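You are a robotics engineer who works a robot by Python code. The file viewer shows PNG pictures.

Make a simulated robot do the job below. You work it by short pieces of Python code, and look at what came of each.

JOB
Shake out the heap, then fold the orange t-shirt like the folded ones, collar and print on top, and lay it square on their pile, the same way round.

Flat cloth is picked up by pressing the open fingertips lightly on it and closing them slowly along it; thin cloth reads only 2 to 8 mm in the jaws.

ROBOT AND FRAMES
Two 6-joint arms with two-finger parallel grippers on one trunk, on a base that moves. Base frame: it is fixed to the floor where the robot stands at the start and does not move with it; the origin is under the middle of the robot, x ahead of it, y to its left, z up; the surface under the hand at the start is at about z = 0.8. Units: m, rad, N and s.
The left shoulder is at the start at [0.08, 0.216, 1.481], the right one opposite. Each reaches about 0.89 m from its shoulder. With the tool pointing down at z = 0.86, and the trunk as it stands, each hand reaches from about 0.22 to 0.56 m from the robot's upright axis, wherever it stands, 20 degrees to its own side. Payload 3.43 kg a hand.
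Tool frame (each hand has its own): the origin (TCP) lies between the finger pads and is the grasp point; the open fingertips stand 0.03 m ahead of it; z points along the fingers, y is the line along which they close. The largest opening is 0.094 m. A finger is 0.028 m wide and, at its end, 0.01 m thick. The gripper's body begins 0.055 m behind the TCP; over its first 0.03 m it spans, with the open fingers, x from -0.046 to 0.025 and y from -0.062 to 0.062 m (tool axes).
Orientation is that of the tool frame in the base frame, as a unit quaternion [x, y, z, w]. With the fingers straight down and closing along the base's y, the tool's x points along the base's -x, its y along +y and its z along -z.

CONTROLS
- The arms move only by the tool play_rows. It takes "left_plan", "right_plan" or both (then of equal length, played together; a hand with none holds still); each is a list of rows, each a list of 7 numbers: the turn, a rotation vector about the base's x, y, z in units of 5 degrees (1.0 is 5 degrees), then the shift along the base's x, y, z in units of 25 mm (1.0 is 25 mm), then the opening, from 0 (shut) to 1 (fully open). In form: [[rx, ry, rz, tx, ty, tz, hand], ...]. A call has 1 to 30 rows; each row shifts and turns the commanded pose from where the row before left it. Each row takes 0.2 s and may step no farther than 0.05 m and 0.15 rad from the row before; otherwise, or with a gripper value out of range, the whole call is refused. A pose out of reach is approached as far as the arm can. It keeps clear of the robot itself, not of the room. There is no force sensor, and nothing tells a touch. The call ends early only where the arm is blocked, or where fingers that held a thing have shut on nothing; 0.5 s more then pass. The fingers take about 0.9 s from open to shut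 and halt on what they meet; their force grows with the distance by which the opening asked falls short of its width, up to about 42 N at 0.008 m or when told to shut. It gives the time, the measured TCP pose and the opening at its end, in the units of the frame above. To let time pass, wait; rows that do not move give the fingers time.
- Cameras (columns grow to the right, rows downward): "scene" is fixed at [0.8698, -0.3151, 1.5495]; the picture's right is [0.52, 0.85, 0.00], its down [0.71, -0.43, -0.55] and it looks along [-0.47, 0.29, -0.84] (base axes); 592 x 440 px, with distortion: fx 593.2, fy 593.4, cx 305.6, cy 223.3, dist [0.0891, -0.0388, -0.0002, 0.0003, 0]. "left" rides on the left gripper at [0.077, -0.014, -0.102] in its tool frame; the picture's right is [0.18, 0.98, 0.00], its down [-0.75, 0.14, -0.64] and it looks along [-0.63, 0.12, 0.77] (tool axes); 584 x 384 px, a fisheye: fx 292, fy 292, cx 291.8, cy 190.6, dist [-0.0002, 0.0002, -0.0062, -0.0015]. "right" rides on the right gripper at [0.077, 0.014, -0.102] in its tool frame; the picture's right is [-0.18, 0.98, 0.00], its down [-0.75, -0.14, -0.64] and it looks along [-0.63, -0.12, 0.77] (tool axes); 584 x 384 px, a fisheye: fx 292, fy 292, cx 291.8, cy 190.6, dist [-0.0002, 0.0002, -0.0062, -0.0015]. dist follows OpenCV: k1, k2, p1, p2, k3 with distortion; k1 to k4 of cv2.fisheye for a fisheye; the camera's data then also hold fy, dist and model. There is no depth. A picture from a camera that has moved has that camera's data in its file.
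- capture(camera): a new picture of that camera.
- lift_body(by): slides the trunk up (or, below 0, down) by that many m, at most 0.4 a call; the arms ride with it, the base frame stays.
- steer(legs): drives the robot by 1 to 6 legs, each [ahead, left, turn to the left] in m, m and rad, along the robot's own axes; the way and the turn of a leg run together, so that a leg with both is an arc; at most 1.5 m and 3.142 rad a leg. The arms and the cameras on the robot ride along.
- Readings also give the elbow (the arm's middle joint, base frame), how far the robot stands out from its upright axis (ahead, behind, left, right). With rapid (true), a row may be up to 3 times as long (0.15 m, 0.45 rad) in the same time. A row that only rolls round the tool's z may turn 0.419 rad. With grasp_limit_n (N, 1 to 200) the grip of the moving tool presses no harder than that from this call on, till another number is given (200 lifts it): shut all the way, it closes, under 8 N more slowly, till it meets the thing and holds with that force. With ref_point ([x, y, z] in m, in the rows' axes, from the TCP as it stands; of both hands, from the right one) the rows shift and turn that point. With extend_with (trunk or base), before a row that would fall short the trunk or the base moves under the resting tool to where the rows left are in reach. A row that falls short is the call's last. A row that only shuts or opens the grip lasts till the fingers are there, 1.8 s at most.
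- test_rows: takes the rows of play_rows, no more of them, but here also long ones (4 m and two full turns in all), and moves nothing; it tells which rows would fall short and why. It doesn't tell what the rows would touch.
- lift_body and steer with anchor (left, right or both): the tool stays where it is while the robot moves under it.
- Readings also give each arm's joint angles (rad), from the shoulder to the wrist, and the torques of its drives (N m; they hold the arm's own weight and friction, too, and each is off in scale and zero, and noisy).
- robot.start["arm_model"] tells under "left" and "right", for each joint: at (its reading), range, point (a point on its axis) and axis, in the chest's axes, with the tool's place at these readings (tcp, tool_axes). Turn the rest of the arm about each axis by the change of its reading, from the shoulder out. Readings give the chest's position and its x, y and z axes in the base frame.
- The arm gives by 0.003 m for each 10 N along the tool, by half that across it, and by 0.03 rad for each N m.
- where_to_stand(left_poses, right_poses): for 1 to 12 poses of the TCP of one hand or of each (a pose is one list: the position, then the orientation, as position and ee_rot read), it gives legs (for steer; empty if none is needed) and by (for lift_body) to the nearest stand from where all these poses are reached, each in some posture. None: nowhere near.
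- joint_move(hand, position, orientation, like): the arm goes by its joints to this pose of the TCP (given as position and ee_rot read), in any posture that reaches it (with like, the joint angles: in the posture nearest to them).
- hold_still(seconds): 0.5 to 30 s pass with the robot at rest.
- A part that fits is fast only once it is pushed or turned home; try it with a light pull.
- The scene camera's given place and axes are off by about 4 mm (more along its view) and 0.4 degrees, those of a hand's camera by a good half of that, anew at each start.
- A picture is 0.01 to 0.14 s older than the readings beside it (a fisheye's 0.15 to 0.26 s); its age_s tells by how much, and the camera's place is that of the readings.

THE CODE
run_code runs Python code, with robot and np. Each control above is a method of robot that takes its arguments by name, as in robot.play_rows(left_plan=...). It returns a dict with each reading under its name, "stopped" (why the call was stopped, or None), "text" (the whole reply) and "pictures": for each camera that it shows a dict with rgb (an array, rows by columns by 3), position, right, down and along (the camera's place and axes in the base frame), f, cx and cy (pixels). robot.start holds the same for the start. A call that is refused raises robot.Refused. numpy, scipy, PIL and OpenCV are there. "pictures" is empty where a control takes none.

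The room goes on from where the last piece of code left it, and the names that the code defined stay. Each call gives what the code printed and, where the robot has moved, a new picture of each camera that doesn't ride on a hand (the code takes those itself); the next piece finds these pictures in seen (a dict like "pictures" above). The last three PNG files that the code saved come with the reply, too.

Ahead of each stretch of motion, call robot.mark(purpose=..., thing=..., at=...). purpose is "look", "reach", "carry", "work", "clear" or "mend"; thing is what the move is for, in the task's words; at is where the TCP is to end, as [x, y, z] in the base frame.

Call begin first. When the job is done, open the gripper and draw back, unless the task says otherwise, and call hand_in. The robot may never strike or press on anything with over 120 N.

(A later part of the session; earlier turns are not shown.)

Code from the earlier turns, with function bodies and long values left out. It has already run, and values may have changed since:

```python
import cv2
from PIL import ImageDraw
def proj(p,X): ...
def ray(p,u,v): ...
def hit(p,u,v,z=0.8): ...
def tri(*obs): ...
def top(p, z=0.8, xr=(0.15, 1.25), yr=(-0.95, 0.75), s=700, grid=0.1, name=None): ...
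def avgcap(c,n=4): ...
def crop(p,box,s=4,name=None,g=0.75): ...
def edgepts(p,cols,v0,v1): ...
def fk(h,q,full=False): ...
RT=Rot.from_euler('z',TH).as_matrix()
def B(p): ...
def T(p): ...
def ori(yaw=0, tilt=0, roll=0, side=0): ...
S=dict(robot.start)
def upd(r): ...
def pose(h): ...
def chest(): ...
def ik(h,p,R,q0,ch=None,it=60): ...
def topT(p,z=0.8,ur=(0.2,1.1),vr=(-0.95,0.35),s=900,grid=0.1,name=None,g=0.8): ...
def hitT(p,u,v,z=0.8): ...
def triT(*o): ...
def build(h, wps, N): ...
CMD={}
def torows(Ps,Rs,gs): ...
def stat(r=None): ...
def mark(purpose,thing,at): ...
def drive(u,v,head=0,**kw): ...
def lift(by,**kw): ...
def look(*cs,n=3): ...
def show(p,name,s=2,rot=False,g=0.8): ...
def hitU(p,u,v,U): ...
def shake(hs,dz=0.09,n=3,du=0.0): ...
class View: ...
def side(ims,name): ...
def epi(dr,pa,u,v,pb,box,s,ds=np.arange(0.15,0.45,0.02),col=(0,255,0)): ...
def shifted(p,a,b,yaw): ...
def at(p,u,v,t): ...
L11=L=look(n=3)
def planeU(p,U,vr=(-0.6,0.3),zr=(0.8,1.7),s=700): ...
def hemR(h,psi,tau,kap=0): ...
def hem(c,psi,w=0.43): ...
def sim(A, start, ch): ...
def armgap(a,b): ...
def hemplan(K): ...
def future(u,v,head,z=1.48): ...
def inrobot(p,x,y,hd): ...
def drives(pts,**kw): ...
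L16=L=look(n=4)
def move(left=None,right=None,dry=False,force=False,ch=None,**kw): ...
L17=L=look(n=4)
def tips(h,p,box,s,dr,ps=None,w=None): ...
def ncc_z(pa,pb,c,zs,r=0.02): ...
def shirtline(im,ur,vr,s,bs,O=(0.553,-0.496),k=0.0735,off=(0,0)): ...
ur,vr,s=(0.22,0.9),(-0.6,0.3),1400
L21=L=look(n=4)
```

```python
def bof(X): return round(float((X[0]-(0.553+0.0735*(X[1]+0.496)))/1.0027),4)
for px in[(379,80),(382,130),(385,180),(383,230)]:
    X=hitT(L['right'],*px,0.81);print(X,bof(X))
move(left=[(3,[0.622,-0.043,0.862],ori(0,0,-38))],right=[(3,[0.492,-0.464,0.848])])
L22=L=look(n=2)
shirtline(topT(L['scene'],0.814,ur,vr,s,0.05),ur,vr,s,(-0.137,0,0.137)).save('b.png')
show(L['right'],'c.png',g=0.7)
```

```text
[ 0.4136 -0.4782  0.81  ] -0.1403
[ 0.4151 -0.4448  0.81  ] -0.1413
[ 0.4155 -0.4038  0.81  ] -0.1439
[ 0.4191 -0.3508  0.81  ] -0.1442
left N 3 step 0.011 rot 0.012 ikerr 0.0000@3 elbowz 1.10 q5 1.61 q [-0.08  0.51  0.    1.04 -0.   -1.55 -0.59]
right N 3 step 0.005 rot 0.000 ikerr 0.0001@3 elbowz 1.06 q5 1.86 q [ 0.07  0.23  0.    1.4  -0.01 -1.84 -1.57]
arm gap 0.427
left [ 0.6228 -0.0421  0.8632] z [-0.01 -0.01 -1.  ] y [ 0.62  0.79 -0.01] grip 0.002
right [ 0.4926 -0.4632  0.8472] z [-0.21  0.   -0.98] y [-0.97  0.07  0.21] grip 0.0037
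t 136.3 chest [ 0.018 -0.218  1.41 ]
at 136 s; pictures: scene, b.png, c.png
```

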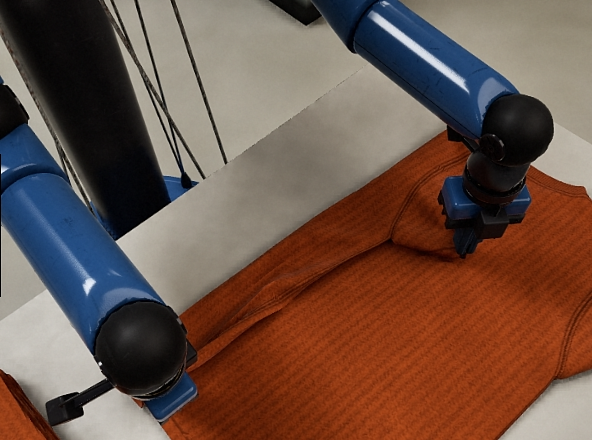

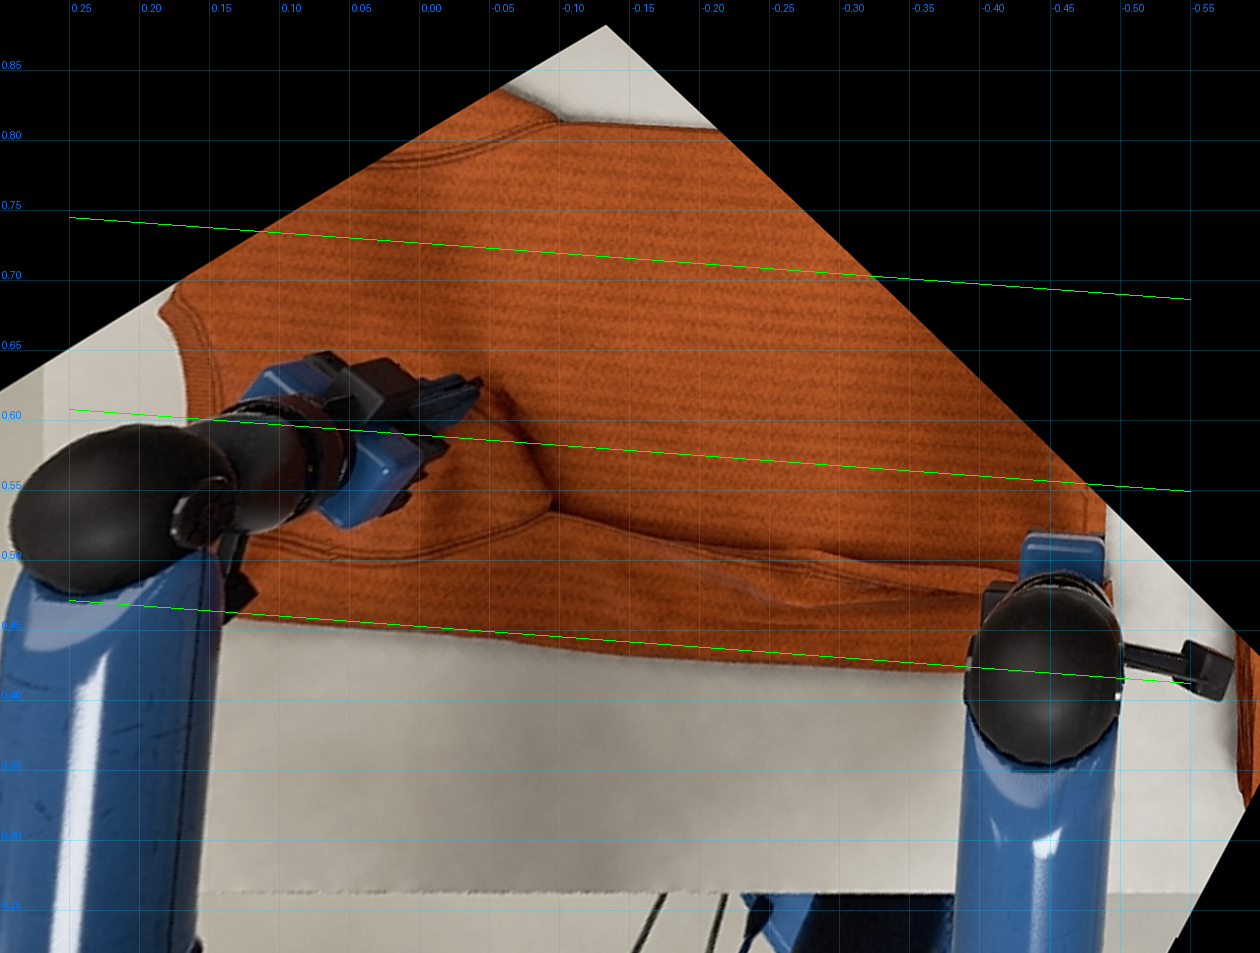

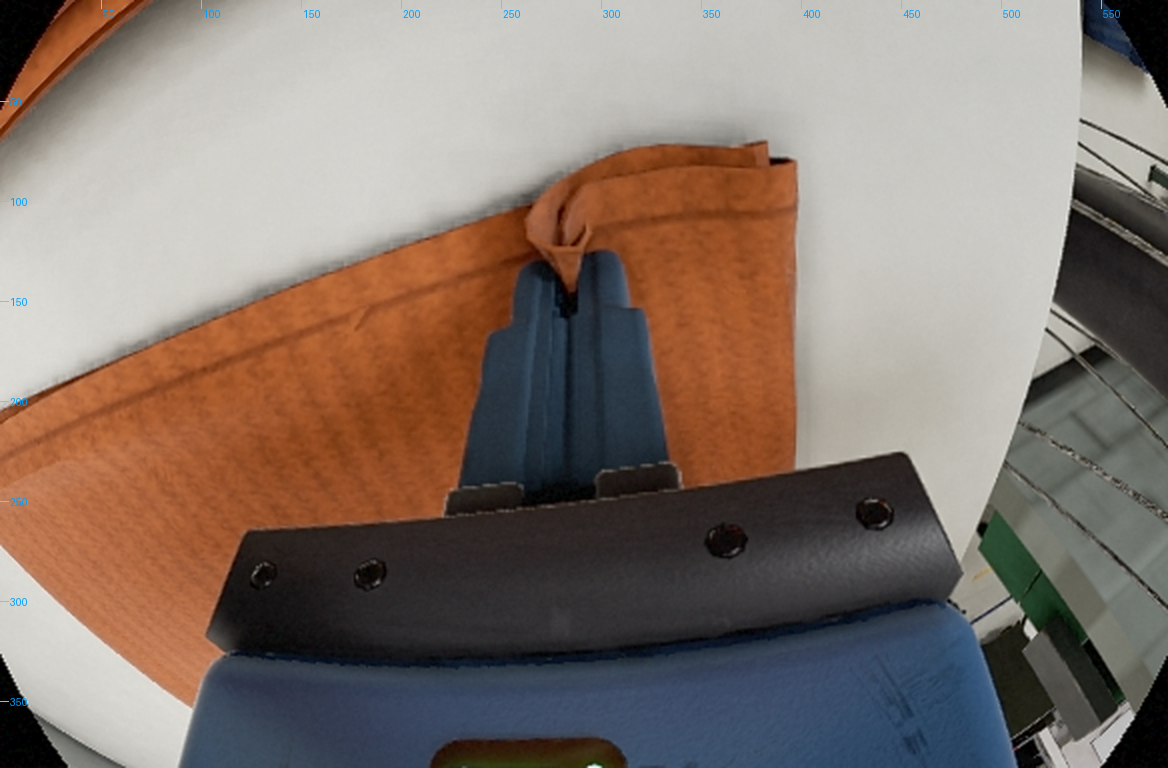

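```python
move(left=[(2,[0.627,-0.043,0.852])],right=[(2,[0.495,-0.464,0.847])])
mark('clear','orange t-shirt',[0.66,-0.03,0.96])
move(left=[(1,None,None,0.3),(3,[0.627,-0.043,0.852],ori(0,0,-38)),(6,[0.635,-0.04,0.89]),(11,[0.66,-0.02,0.97],ori(0,14,-60),0.5)],
     right=[(1,None,None,0.45),(2,[0.495,-0.464,0.847]),(4,[0.515,-0.465,0.849],ori(0,-12,86)),(7,[0.555,-0.468,0.862],ori(0,-8,86)),(11,[0.60,-0.48,0.95],ori(0,6,86),0.48)])
L23=L=look(n=2)
shirtline(topT(L['scene'],0.814,ur,vr,s,0.05),ur,vr,s,(-0.137,0,0.137)).save('a.png')
show(L['left'],'b.png',g=0.7);show(L['right'],'c.png',g=0.7)
```

```text
left N 2 step 0.006 rot 0.000 ikerr 0.0002@1 elbowz 1.11 q5 1.52 q [-0.08  0.54  0.    0.96 -0.   -1.5  -0.59]
right N 2 step 0.002 rot 0.000 ikerr 0.0000@2 elbowz 1.07 q5 1.84 q [ 0.07  0.24  0.    1.38 -0.01 -1.83 -1.57]
arm gap 0.427
left [ 0.6282 -0.0419  0.853 ] z [-0.01 -0.   -1.  ] y [ 0.62  0.79 -0.01] grip 0.002
right [ 0.4965 -0.4633  0.8464] z [-0.21  0.   -0.98] y [-0.97  0.07  0.21] grip 0.0037
t 137.1 chest [ 0.018 -0.218  1.41 ]
left N 11 step 0.020 rot 0.057 ikerr 0.0000@1 elbowz 1.10 q5 1.64 q [-0.03  0.48  0.    1.41 -0.01 -1.64 -1.01]
right N 11 step 0.032 rot 0.061 ikerr 0.0002@7 elbowz 1.07 q5 1.83 q [ 0.1   0.38  0.    1.51  0.01 -1.79 -1.59]
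arm gap 0.426
left [ 0.6609 -0.0193  0.971 ] z [ 0.24 -0.   -0.97] y [0.84 0.49 0.2 ] grip 0.048
right [ 0.6009 -0.4792  0.9492] z [ 0.1   0.   -0.99] y [-0.99  0.07 -0.1 ] grip 0.0457
t 141.0 chest [ 0.018 -0.218  1.41 ]
at 141 s; pictures: scene, a.png, b.png, c.png
```

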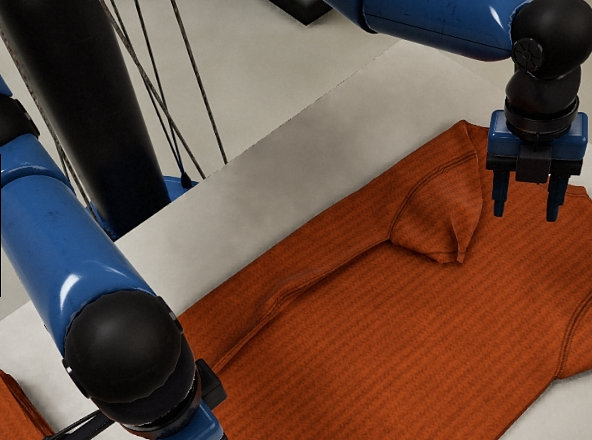

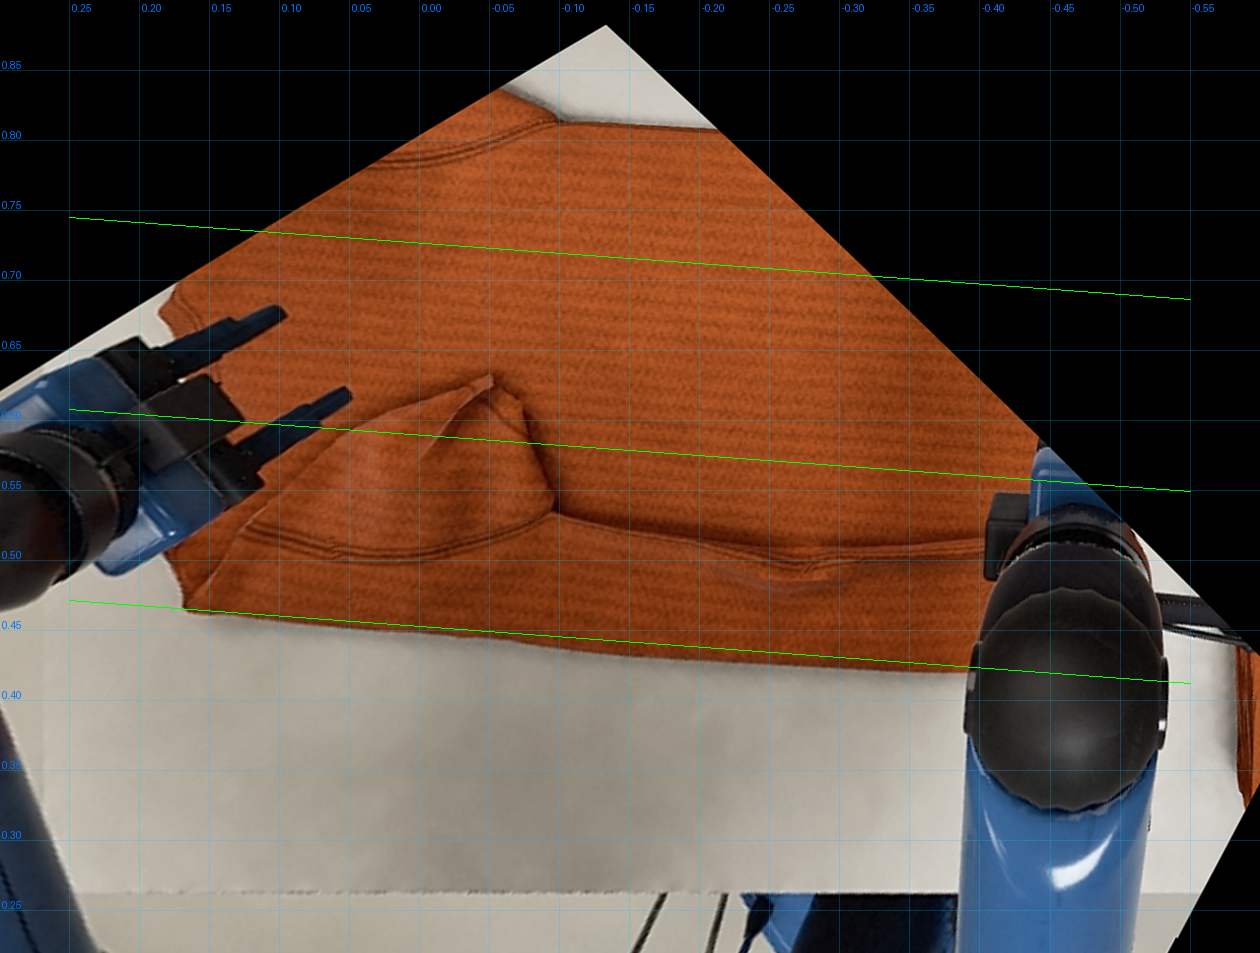

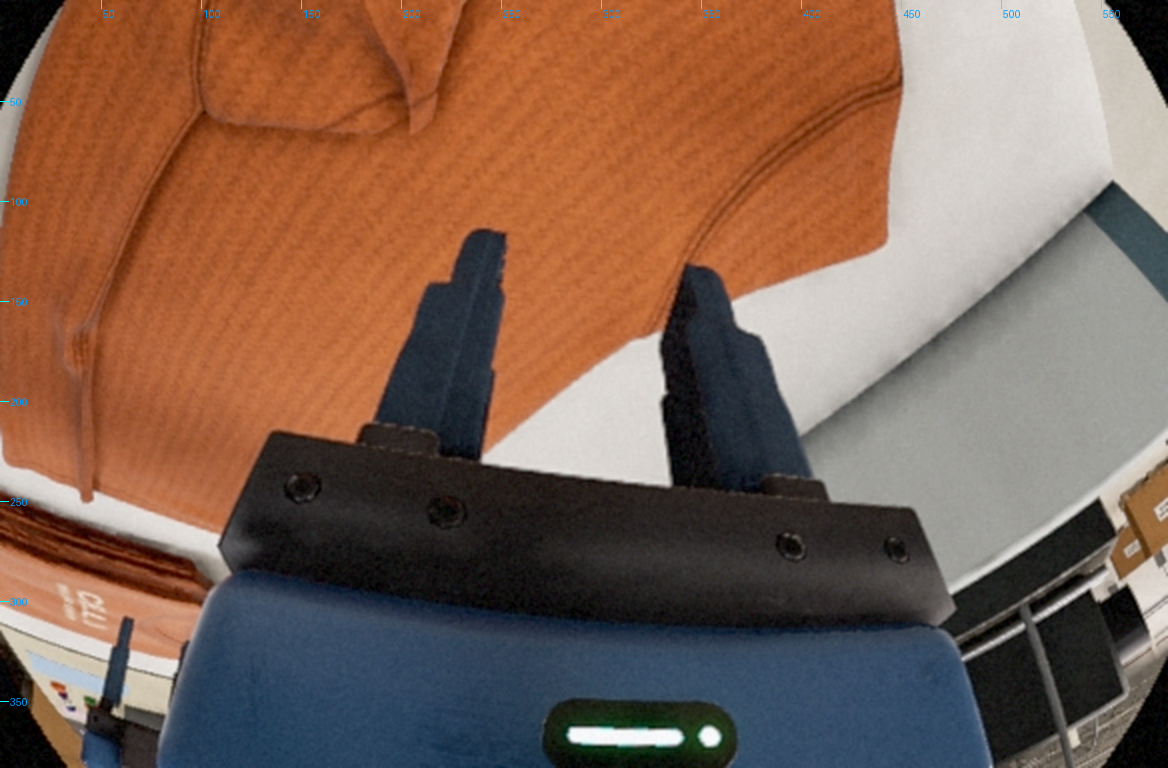

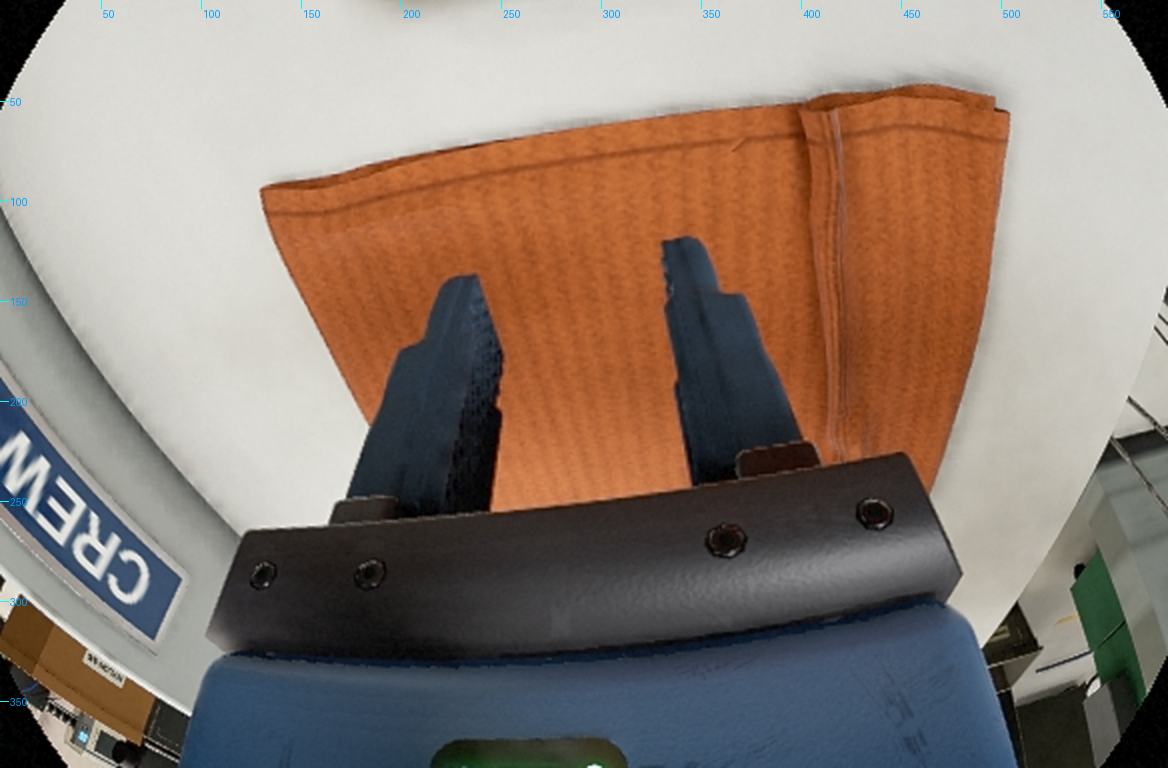

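```python
L23=L=look(n=4)
u2,v2,s2=(0.38,0.95),(-0.56,-0.2),1600
a=shirtline(topT(L['right'],0.806,u2,v2,s2,0.05),u2,v2,s2,(-0.137,0,0.137))
u3,v3=(0.38,0.95),(-0.2,0.25)
b=shirtline(topT(L['left'],0.812,u3,v3,s2,0.05),u3,v3,s2,(-0.137,0,0.137))
side([b,a],'a.png')
print('tip',triT((L['left'],442,122),(L16['left'],160.5,116)))
print('shoulder',triT((L['left'],450,39),(L16['left'],96,142)))
print('sleeve end',triT((L['left'],206,66),(L['scene'],461,263)))
for ub,zt in((0.10,1.28),(0.13,1.28),(0.13,1.25)):
  chf=(np.array([ub,-0.22,zt]),np.eye(3))
  for t in(0,10,20,30):
    print(ub,zt,t,[np.round(x,3) for x in ik('left',[0.865,0.02,0.84],ori(0,t,-60),S['left_joint angles'],chf,200)[:2]],[np.round(x,3) for x in ik('right',[0.77,-0.485,0.83],ori(0,t-10,86),S['right_joint angles'],chf,200)[:2]])
```

```text
tip (array([0.8881, 0.053 , 0.8187]), array([0.0003, 0.0003]))
shoulder (array([0.8071, 0.1209, 0.805 ]), array([0.0008, 0.0008]))
sleeve end (array([ 0.6329, -0.0557,  0.8203]), array([0.0013, 0.0013]))
0.1 1.28 0 [array([ 0.036,  1.142,  0.   ,  0.203, -0.   , -1.309, -1.083]), np.float64(0.034)] [array([ 0.079,  0.942,  0.   ,  0.539, -0.014, -1.656, -1.58 ]), np.float64(0.0)]
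0.1 1.28 10 [array([ 0.037,  1.202,  0.   ,  0.035,  0.007, -1.059, -1.088]), np.float64(0.011)] [array([ 0.083,  0.744,  0.   ,  0.932,  0.   , -1.676, -1.584]), np.float64(0.0)]
0.1 1.28 20 [array([ 0.04 ,  0.858,  0.   ,  0.708,  0.014, -1.217, -1.089]), np.float64(0.0)] [array([ 0.089,  0.612,  0.   ,  1.16 ,  0.015, -1.598, -1.588]), np.float64(0.0)]
0.1 1.28 30 [array([ 0.042,  0.708,  0.   ,  0.943,  0.023, -1.128, -1.093]), np.float64(0.0)] [array([ 0.095,  0.498,  0.   ,  1.324,  0.032, -1.475, -1.593]), np.float64(0.0)]
0.13 1.28 0 [array([ 0.037,  1.198,  0.   ,  0.059, -0.   , -1.252, -1.084]), np.float64(0.014)] [array([ 0.083,  0.769,  0.   ,  0.875, -0.015, -1.818, -1.586]), np.float64(0.0)]
0.13 1.28 10 [array([ 0.039,  0.878,  0.   ,  0.698,  0.007, -1.402, -1.087]), np.float64(0.0)] [array([ 0.088,  0.631,  0.   ,  1.135,  0.   , -1.766, -1.589]), np.float64(0.0)]
0.13 1.28 20 [array([ 0.042,  0.717,  0.   ,  0.974,  0.014, -1.342, -1.09 ]), np.float64(0.0)] [array([ 0.094,  0.516,  0.   ,  1.323,  0.016, -1.666, -1.592]), np.float64(0.0)]
0.13 1.28 30 [array([ 0.044,  0.596,  0.   ,  1.142,  0.023, -1.215, -1.093]), np.float64(0.0)] [array([ 0.1  ,  0.411,  0.   ,  1.465,  0.034, -1.528, -1.597]), np.float64(0.0)]
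0.13 1.25 0 [array([ 0.037,  1.14 ,  0.   ,  0.273, -0.   , -1.409, -1.084]), np.float64(0.003)] [array([ 0.083,  0.769,  0.   ,  0.969, -0.015, -1.912, -1.587]), np.float64(0.0)]
0.13 1.25 10 [array([ 0.039,  0.869,  0.   ,  0.81 ,  0.007, -1.505, -1.086]), np.float64(0.0)] [array([ 0.088,  0.644,  0.   ,  1.207,  0.   , -1.852, -1.589]), np.float64(0.0)]
0.13 1.25 20 [array([ 0.042,  0.723,  0.   ,  1.057,  0.014, -1.431, -1.088]), np.float64(0.0)] [array([ 0.094,  0.534,  0.   ,  1.389,  0.017, -1.749, -1.59 ]), np.float64(0.0)]
0.13 1.25 30 [array([ 0.044,  0.606,  0.   ,  1.22 ,  0.023, -1.303, -1.091]), np.float64(0.0)] [array([ 0.1  ,  0.43 ,  0.   ,  1.53 ,  0.034, -1.613, -1.594]), np.float64(0.0)]
at 141 s; pictures: a.png
```

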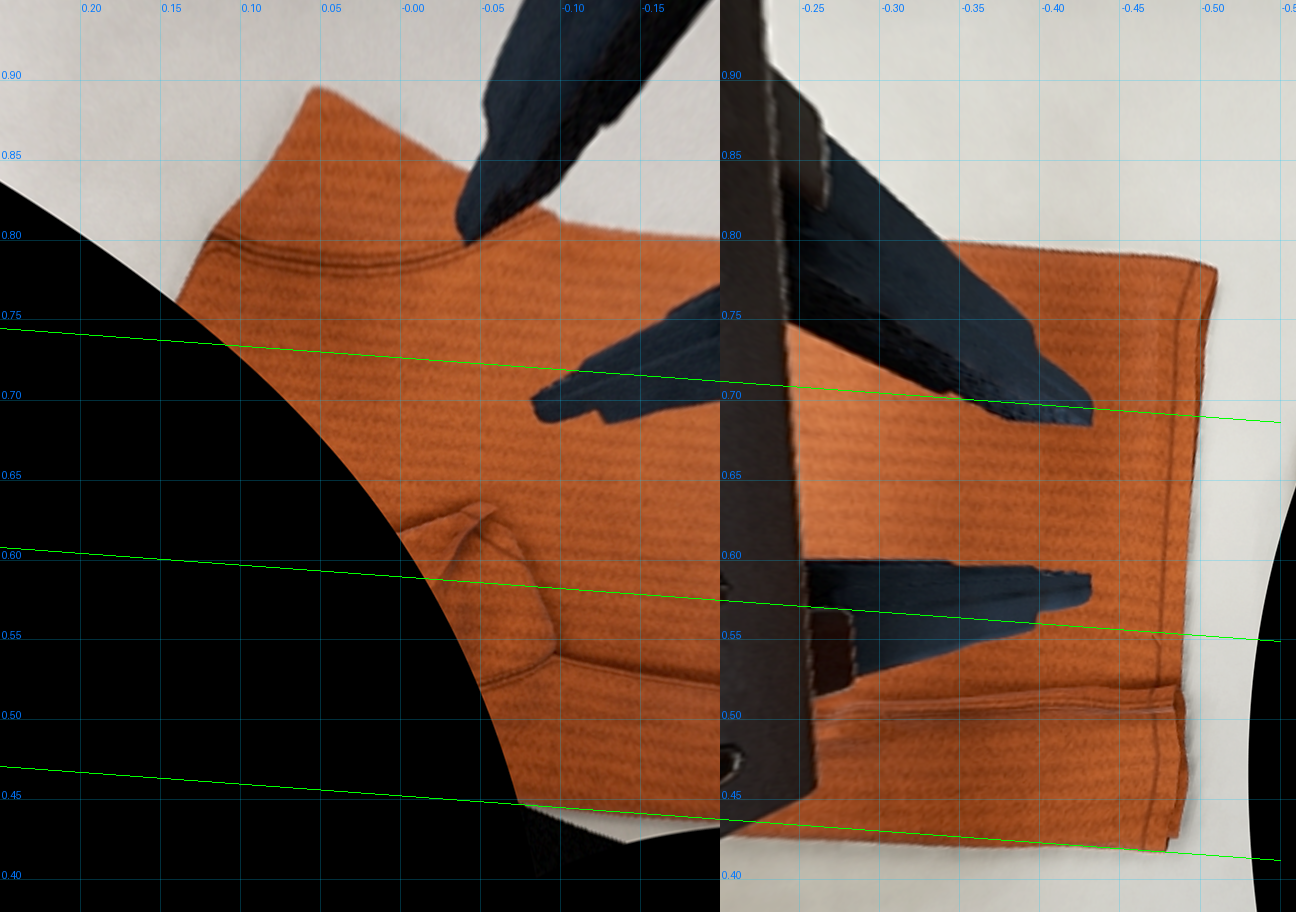

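```python
pa=inrobot(L11['scene'],0.064,-0.1496,0.222);pb=inrobot(L11['scene'],-0.0281,0.1177,0.111)
def line3(pa,a1,a2,pb,b1,b2,z):
    n1=np.cross(ray(pa,*a1),ray(pa,*a2));n2=np.cross(ray(pb,*b1),ray(pb,*b2))
    return np.linalg.solve(np.array([n1,n2,[0,0,1]]),[n1@pa['position'],n2@pb['position'],z]).round(3)
for z in(0.3,0.75,0.8,1.0):
    print(z,line3(pa,(233,158),(213,120),pb,(325,93),(302,0),z),line3(pa,(253,144),(247,120),pb,(341,81),(334,0),z),line3(pa,(138,223),(97,120),pb,(235,155),(207,0),z))
pr=inrobot(L17['right'],*S['robot x, y, heading']);ps=inrobot(L17['scene'],*S['robot x, y, heading'])
for z in(0.3,0.75,0.8): print(z,line3(ps,(227,163),(194,0),pr,(418,188),(555,384),z),line3(ps,(197,180),(153,0),pr,(418,199),(540,384),z))
```

```text
0.3 [0.153 0.142 0.3  ] [0.228 0.098 0.3  ] [ 0.132 -0.157  0.3  ]
0.75 [0.122 0.052 0.75 ] [0.081 0.14  0.75 ] [ 0.032 -0.115  0.75 ]
0.8 [0.119 0.043 0.8  ] [0.065 0.144 0.8  ] [ 0.021 -0.11   0.8  ]
1.0 [0.105 0.003 1.   ] [-0.001  0.162  1.   ] [-0.024 -0.091  1.   ]
0.3 [0.228 0.062 0.3  ] [ 0.298 -0.048  0.3  ]
0.75 [0.086 0.142 0.75 ] [0.169 0.025 0.75 ]
0.8 [0.07  0.151 0.8  ] [0.155 0.033 0.8  ]
at 141 s; pictures: none, as the robot has not moved
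```

```python
for nm,a1,a2 in[('R1',(410,48),(584,133)),('R2',(412,56),(584,189)),('L1',(418,188),(555,384)),('L2',(418,199),(540,384))]:
    n=np.cross(ray(pr,*a1),ray(pr,*a2))
    print(nm,[(y,round(float((n@pr['position']-n[1]*y-n[2]*0.78)/n[0]),3)) for y in((-0.2,-0.15,-0.1,-0.05) if nm[0]=='R' else(0.05,0.1,0.15,0.2))])
for nm,a1,a2 in[('A',(197,180),(153,0)),('B',(227,163),(194,0))]:
    n=np.cross(ray(ps,*a1),ray(ps,*a2))
    print(nm,[(y,round(float((n@ps['position']-n[1]*y-n[2]*0.78)/n[0]),3)) for y in(0.05,0.1,0.15,0.2)])
show(L17['right'],'a.png',s=2.5)
```

```text
R1 [(-0.2, 0.119), (-0.15, 0.02), (-0.1, -0.079), (-0.05, -0.179)]
R2 [(-0.2, 0.165), (-0.15, 0.099), (-0.1, 0.033), (-0.05, -0.033)]
L1 [(0.05, 0.133), (0.1, 0.104), (0.15, 0.075), (0.2, 0.046)]
L2 [(0.05, 0.15), (0.1, 0.124), (0.15, 0.097), (0.2, 0.071)]
A [(0.05, 0.123), (0.1, 0.03), (0.15, -0.063), (0.2, -0.156)]
B [(0.05, 0.235), (0.1, 0.154), (0.15, 0.073), (0.2, -0.009)]
at 141 s; pictures: a.png
```

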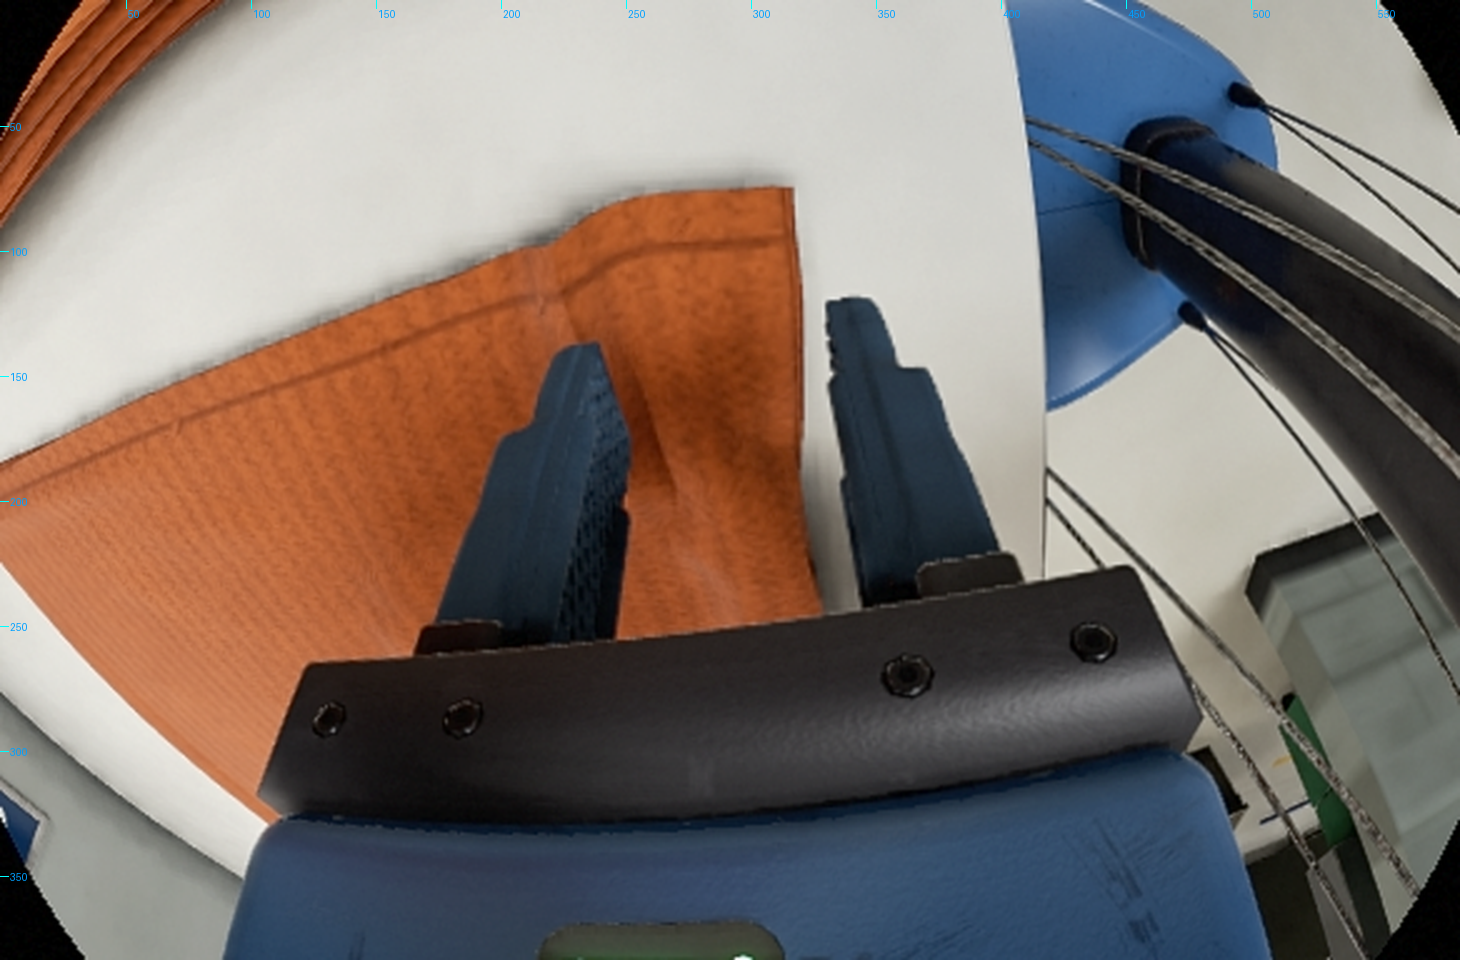

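```python
mark('reach','far sleeve and hem corner of the orange t-shirt',[0.845,0.022,0.875])
r=drives([(0.12,-0.22,0)])
if not r['stopped']:
    r=lift(-0.155,anchor='both')
    A=dict(left=[(8,[0.842,0.024,0.885],ori(0,3,-114),0.6)],right=[(8,[0.772,-0.477,0.88],ori(0,-4,86),0.48)])
    move(**A,dry=True)
```

```text
left [ 0.7607 -0.0261  0.9723] z [ 0.24 -0.   -0.97] y [0.85 0.49 0.21] grip 0.048
right [ 0.698  -0.4856  0.9503] z [ 0.1   0.   -0.99] y [-0.99  0.07 -0.1 ] grip 0.0457
t 142.8 chest [ 0.116 -0.221  1.41 ]
[0.1671, -0.1903, 0.209]
left [ 0.7631 -0.0262  0.9714] z [ 0.24 -0.   -0.97] y [0.85 0.49 0.21] grip 0.048
right [ 0.7004 -0.4857  0.9494] z [ 0.1   0.   -0.99] y [-0.99  0.07 -0.1 ] grip 0.0457
t 144.4 chest [ 0.119 -0.221  1.34 ]
left N 8 step 0.016 rot 0.119 ikerr 0.0001@7 elbowz 1.06 q5 1.81 q [ 0.05  0.99  0.    0.44  0.   -1.38 -2.04]
right N 8 step 0.013 rot 0.021 ikerr 0.0000@8 elbowz 1.03 q5 1.96 q [ 0.06  0.74  0.    0.91 -0.   -1.72 -1.57]
arm gap 0.431
at 144 s; pictures: scene
```

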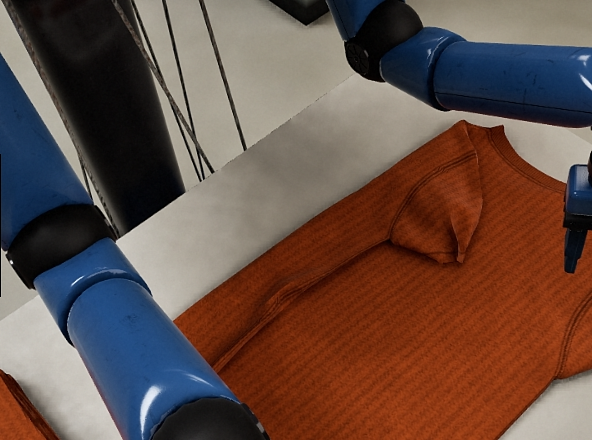

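```python
print(S['text'][-300:])
move(left=[(8,[0.842,0.024,0.935],ori(0,2,-114),0.6)],right=[(8,[0.772,-0.477,0.93],ori(0,-3,86),0.48)])
r=lift(-0.055)
L24=L=look(n=3)
side([crop(L['left'],(100,0,500,300),2,None,0.7),crop(L['right'],(100,0,500,300),2,None,0.7)],'a.png')
side([topT(L['left'],0.815,(0.76,0.94),(-0.12,0.14),3000,0.02),topT(L['right'],0.806,(0.70,0.86),(-0.54,-0.36),3000,0.02)],'b.png')
```

```text
h, approached as far as the arm can: row 1
trunk travel left (down, up): [-0.672, 0.168]
robot x, y, heading: [0.1613, -0.1897, 0.213]
stands out: [0.69, 0.37, 0.38, 0.38]
chest position: [0.1649, -0.1895, 1.3403]
chest axes: [[0.9769, 0.2138, -0.0007], [-0.2138, 0.9769, 0.0], [0.0007, 0.0001, 1.0]]
left N 8 step 0.013 rot 0.119 ikerr 0.0001@8 elbowz 1.06 q5 1.82 q [ 0.05  0.95  0.    0.67  0.   -1.59 -2.04]
right N 8 step 0.009 rot 0.019 ikerr 0.0000@8 elbowz 1.04 q5 1.98 q [ 0.06  0.73  0.    1.08 -0.   -1.86 -1.57]
arm gap 0.431
left [0.8395 0.0236 0.9343] z [ 0.03  0.   -1.  ] y [ 0.91 -0.4   0.03] grip 0.057
right [ 0.7703 -0.4774  0.9301] z [-0.05  0.   -1.  ] y [-1.    0.07  0.05] grip 0.0457
t 147.5 chest [ 0.119 -0.221  1.341]
left [0.8401 0.0238 0.8799] z [ 0.03  0.   -1.  ] y [ 0.91 -0.4   0.03] grip 0.057
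right [ 0.7704 -0.4779  0.8761] z [-0.05  0.   -1.  ] y [-1.    0.07  0.05] grip 0.0457
t 148.7 chest [ 0.119 -0.221  1.285]
at 149 s; pictures: scene, a.png, b.png
```

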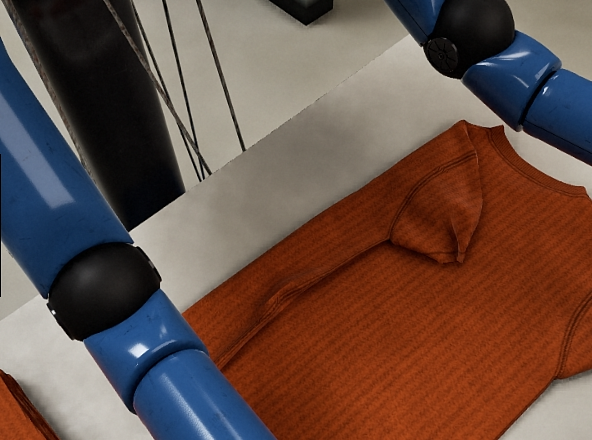

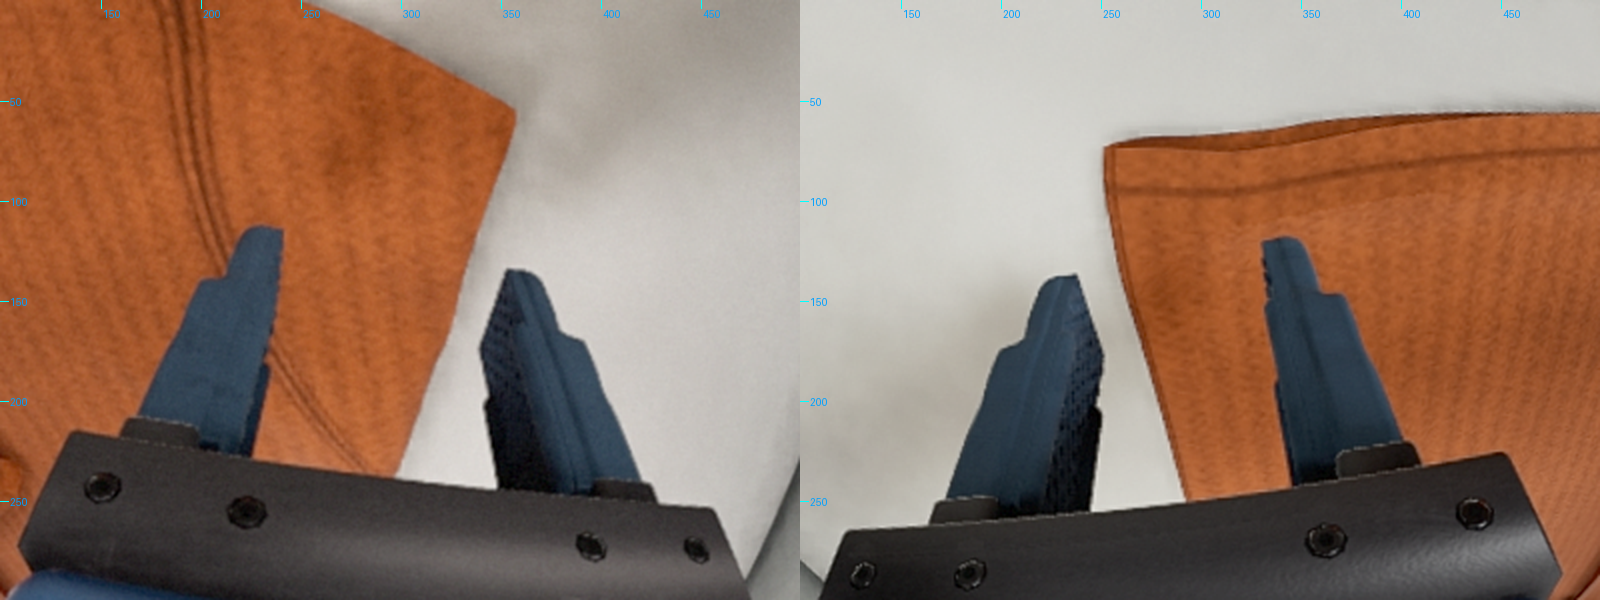

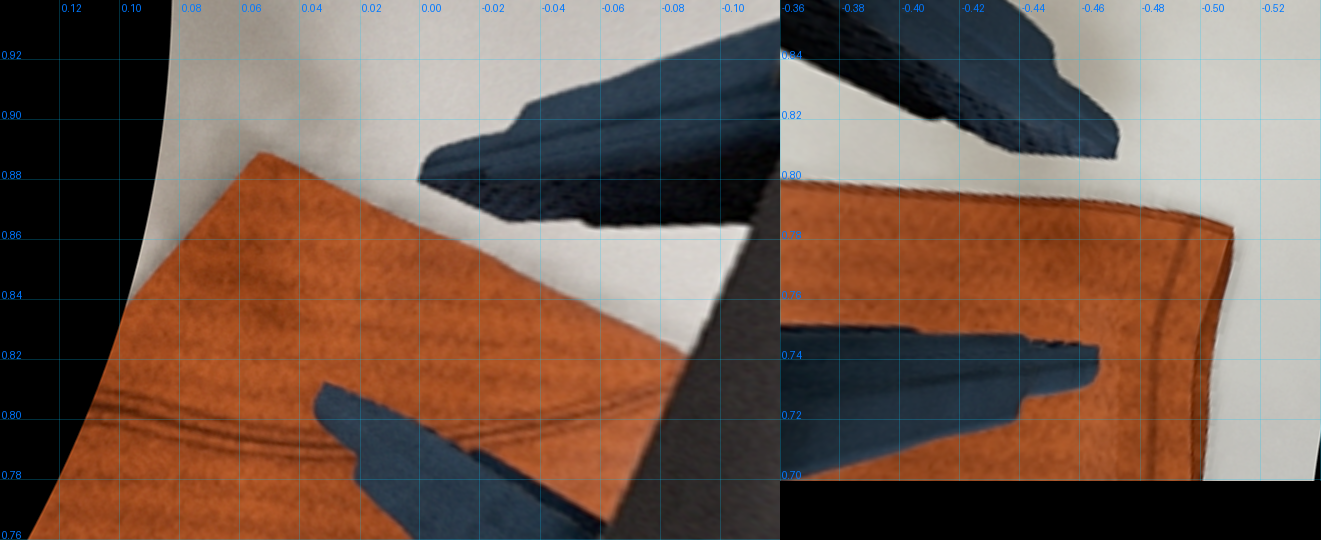

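```python
tq0={h:np.array(S[h+'_joint torques']) for h in('left','right')}
A=dict(left=[(4,[0.849,0.023,0.837],ori(0,3,-114),0.56),(5,[0.849,0.023,0.837],None,0.56),(6,[0.849,0.023,0.837]),(12,[0.836,0.029,0.838]),(11,None,None,0.0),(13,None,None,0.0)],
       right=[(4,[0.776,-0.477,0.828],ori(0,-5,85),0.48),(5,None,None,0.48),(6,[0.776,-0.477,0.828]),(12,[0.764,-0.476,0.829]),(11,None,None,0.0),(13,None,None,0.0)])
for h in A: A[h].sort(key=lambda w:w[0])
move(**A)
for h in tq0: print(h,(np.array(S[h+'_joint torques'])-tq0[h]).round(2),(pose(h)[0]-CMD[h][0]).round(4))
L25=L=look('left','right',n=2)
side([crop(L['left'],(100,0,500,300),2,None,0.7),crop(L['right'],(100,0,500,300),2,None,0.7)],'a.png')
```

```text
left N 13 step 0.018 rot 0.005 ikerr 0.0091@13 elbowz 1.11 q5 1.51 q [ 0.06  1.19  0.    0.03  0.   -1.18 -2.05]
right N 13 step 0.019 rot 0.010 ikerr 0.0001@4 elbowz 1.04 q5 1.81 q [ 0.06  0.72  0.    0.95 -0.01 -1.76 -1.55]
arm gap 0.431
Traceback (most recent call last):
  File "code62", line 6, in <module>
    move(**A)
    ~~~~^^^^^
  File "code47", line 18, in move
    if not ok and not force: raise Exception('plan not ok')
                             ^^^^^^^^^^^^^^^^^^^^^^^^^^^^^^
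Exception: plan not ok
at 149 s; pictures: none, as the robot has not moved
```

```python
chf=(chest()[0]-[0,0,0.025],chest()[1])
print(ik('left',[0.849,0.023,0.837],ori(0,4,-114),S['left_joint angles'],chf,200)[:3])
r=lift(-0.025)
A=dict(left=[(1,[0.847,0.023,0.852]),(3,[0.848,0.023,0.837],ori(0,4,-114),0.56),(4,[0.848,0.023,0.837],None,0.56),(5,[0.848,0.023,0.837]),(10,None,None,0.0),(11,[0.835,0.029,0.838]),(12,None,None,0.0)],
       right=[(1,[0.775,-0.477,0.846]),(3,[0.776,-0.477,0.828],ori(0,-5,85),0.48),(4,None,None,0.48),(5,[0.776,-0.477,0.828]),(10,None,None,0.0),(11,[0.764,-0.476,0.829]),(12,None,None,0.0)])
move(**A)
for h in tq0: print(h,(np.array(S[h+'_joint torques'])-tq0[h]).round(2),(pose(h)[0]-CMD[h][0]).round(4))
L25=L=look('left','right',n=2)
side([crop(L['left'],(100,0,500,300),2,None,0.7),crop(L['right'],(100,0,500,300),2,None,0.7)],'a.png')
```

```text
(array([ 0.05166606,  0.96550242,  0.        ,  0.58550733,  0.00307535,
       -1.48127194, -2.03529227]), np.float64(6.805182740074566e-05), np.float64(7.636617501669804e-05))
left [0.8393 0.024  0.8556] z [ 0.03  0.   -1.  ] y [ 0.91 -0.4   0.03] grip 0.057
right [ 0.7699 -0.4776  0.8515] z [-0.05  0.   -1.  ] y [-1.    0.07  0.05] grip 0.0457
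t 149.7 chest [ 0.118 -0.221  1.261]
left N 12 step 0.009 rot 0.012 ikerr 0.0002@2 elbowz 1.06 q5 1.56 q [ 0.06  0.88  0.    0.75  0.   -1.56 -2.05]
right N 12 step 0.011 rot 0.013 ikerr 0.0000@11 elbowz 1.01 q5 1.84 q [ 0.06  0.72  0.    1.02 -0.01 -1.83 -1.55]
arm gap 0.431
left [0.8359 0.0287 0.8373] z [ 0.07 -0.   -1.  ] y [ 0.91 -0.41  0.06] grip 0.0077
right [ 0.7659 -0.4757  0.8313] z [-0.08 -0.   -1.  ] y [-0.99  0.09  0.08] grip 0.0027
t 153.7 chest [ 0.118 -0.221  1.261]
left [ 0.1  -1.08 -0.42  0.4  -0.17 -0.04 -0.1 ] [ 0.0009 -0.0003 -0.0007]
right [ 0.48 -4.03 -0.15 -2.55 -0.21 -0.32 -0.06] [0.0019 0.0003 0.0023]
at 154 s; pictures: scene, a.png
```

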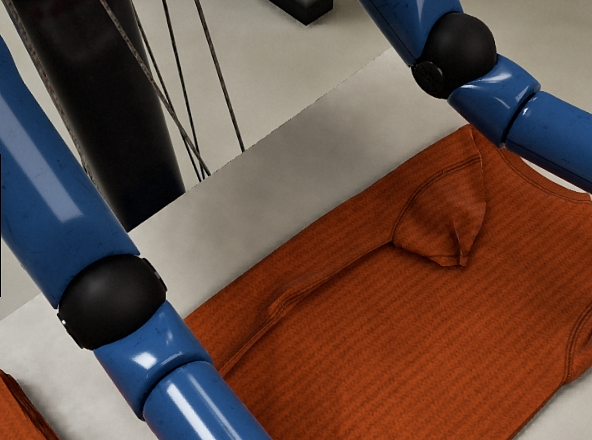

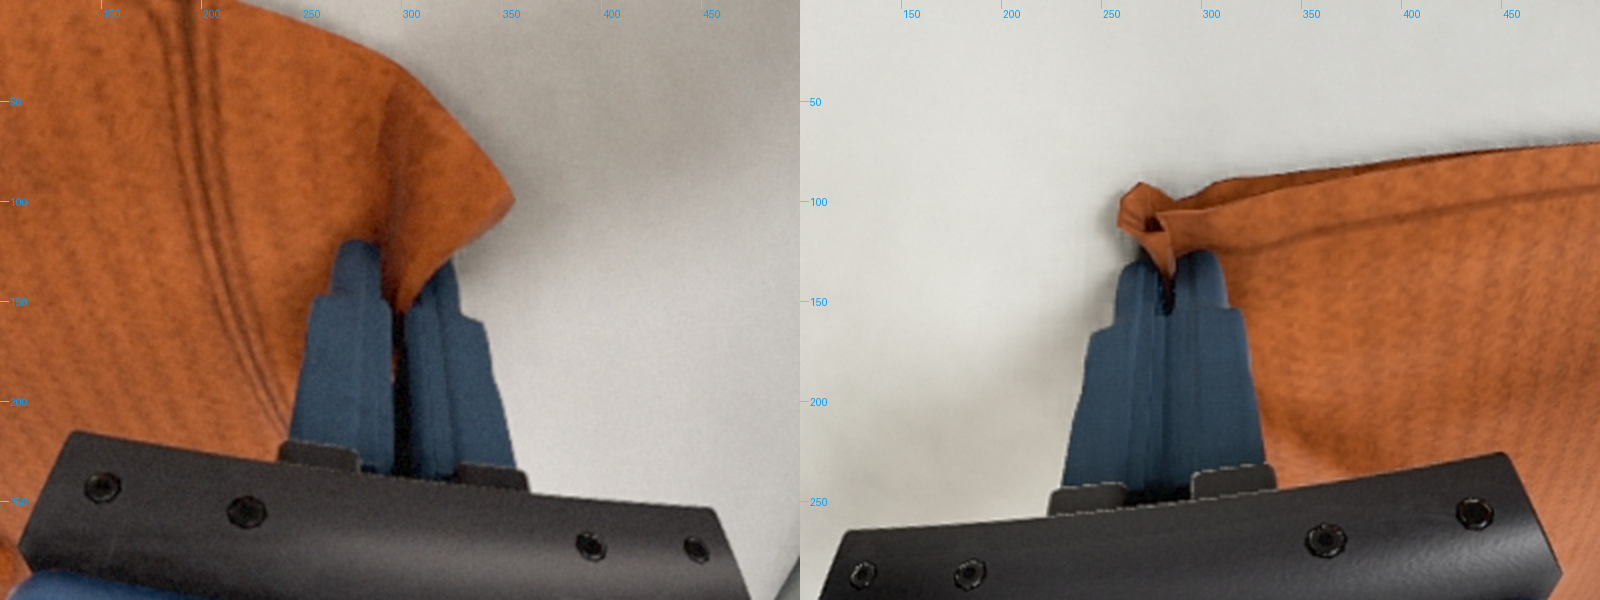

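```python
L25=L=look(n=3)
def orange(p):
    a=p['rgb'].astype('f4'); return (a[...,0]-a[...,2])/(a.sum(2)+20)
def nearedge(p,vs,z=0.814,ur=(0.33,0.52)):
    m=orange(p);out=[]
    us=np.arange(*ur,0.0005)
    for v in vs:
        X=np.stack([us,np.full_like(us,v),np.full_like(us,z)],-1)@RT.T;a,b=proj(p,X)
        s=cv2.remap(m,a.astype('f4')[None],b.astype('f4')[None],cv2.INTER_LINEAR)[0];i=np.argmax(s>0.2);out.append(round(us[i],4) if s[i]>0.2 else None)
    return out
vs=[-0.39,-0.35,-0.3,-0.2,-0.1,0,0.1,0.15]
print(nearedge(L23['scene'],vs));print(nearedge(L['scene'],vs))
shirtline(topT(L['scene'],0.814,ur,vr,s,0.05),ur,vr,s,(-0.137,0,0.137)).save('a.png')
u2,v2,s2=(0.38,0.95),(-0.56,-0.2),1600
shirtline(topT(L['right'],0.806,u2,v2,s2,0.05),u2,v2,s2,(-0.137,0,0.137)).save('b.png')
```

```text
[np.float64(0.42), np.float64(0.4205), np.float64(0.423), np.float64(0.4285), np.float64(0.437), np.float64(0.4485), np.float64(0.4565), np.float64(0.461)]
[np.float64(0.462), np.float64(0.428), np.float64(0.43), np.float64(0.435), np.float64(0.443), np.float64(0.454), np.float64(0.465), np.float64(0.472)]
at 154 s; pictures: a.png, b.png
```

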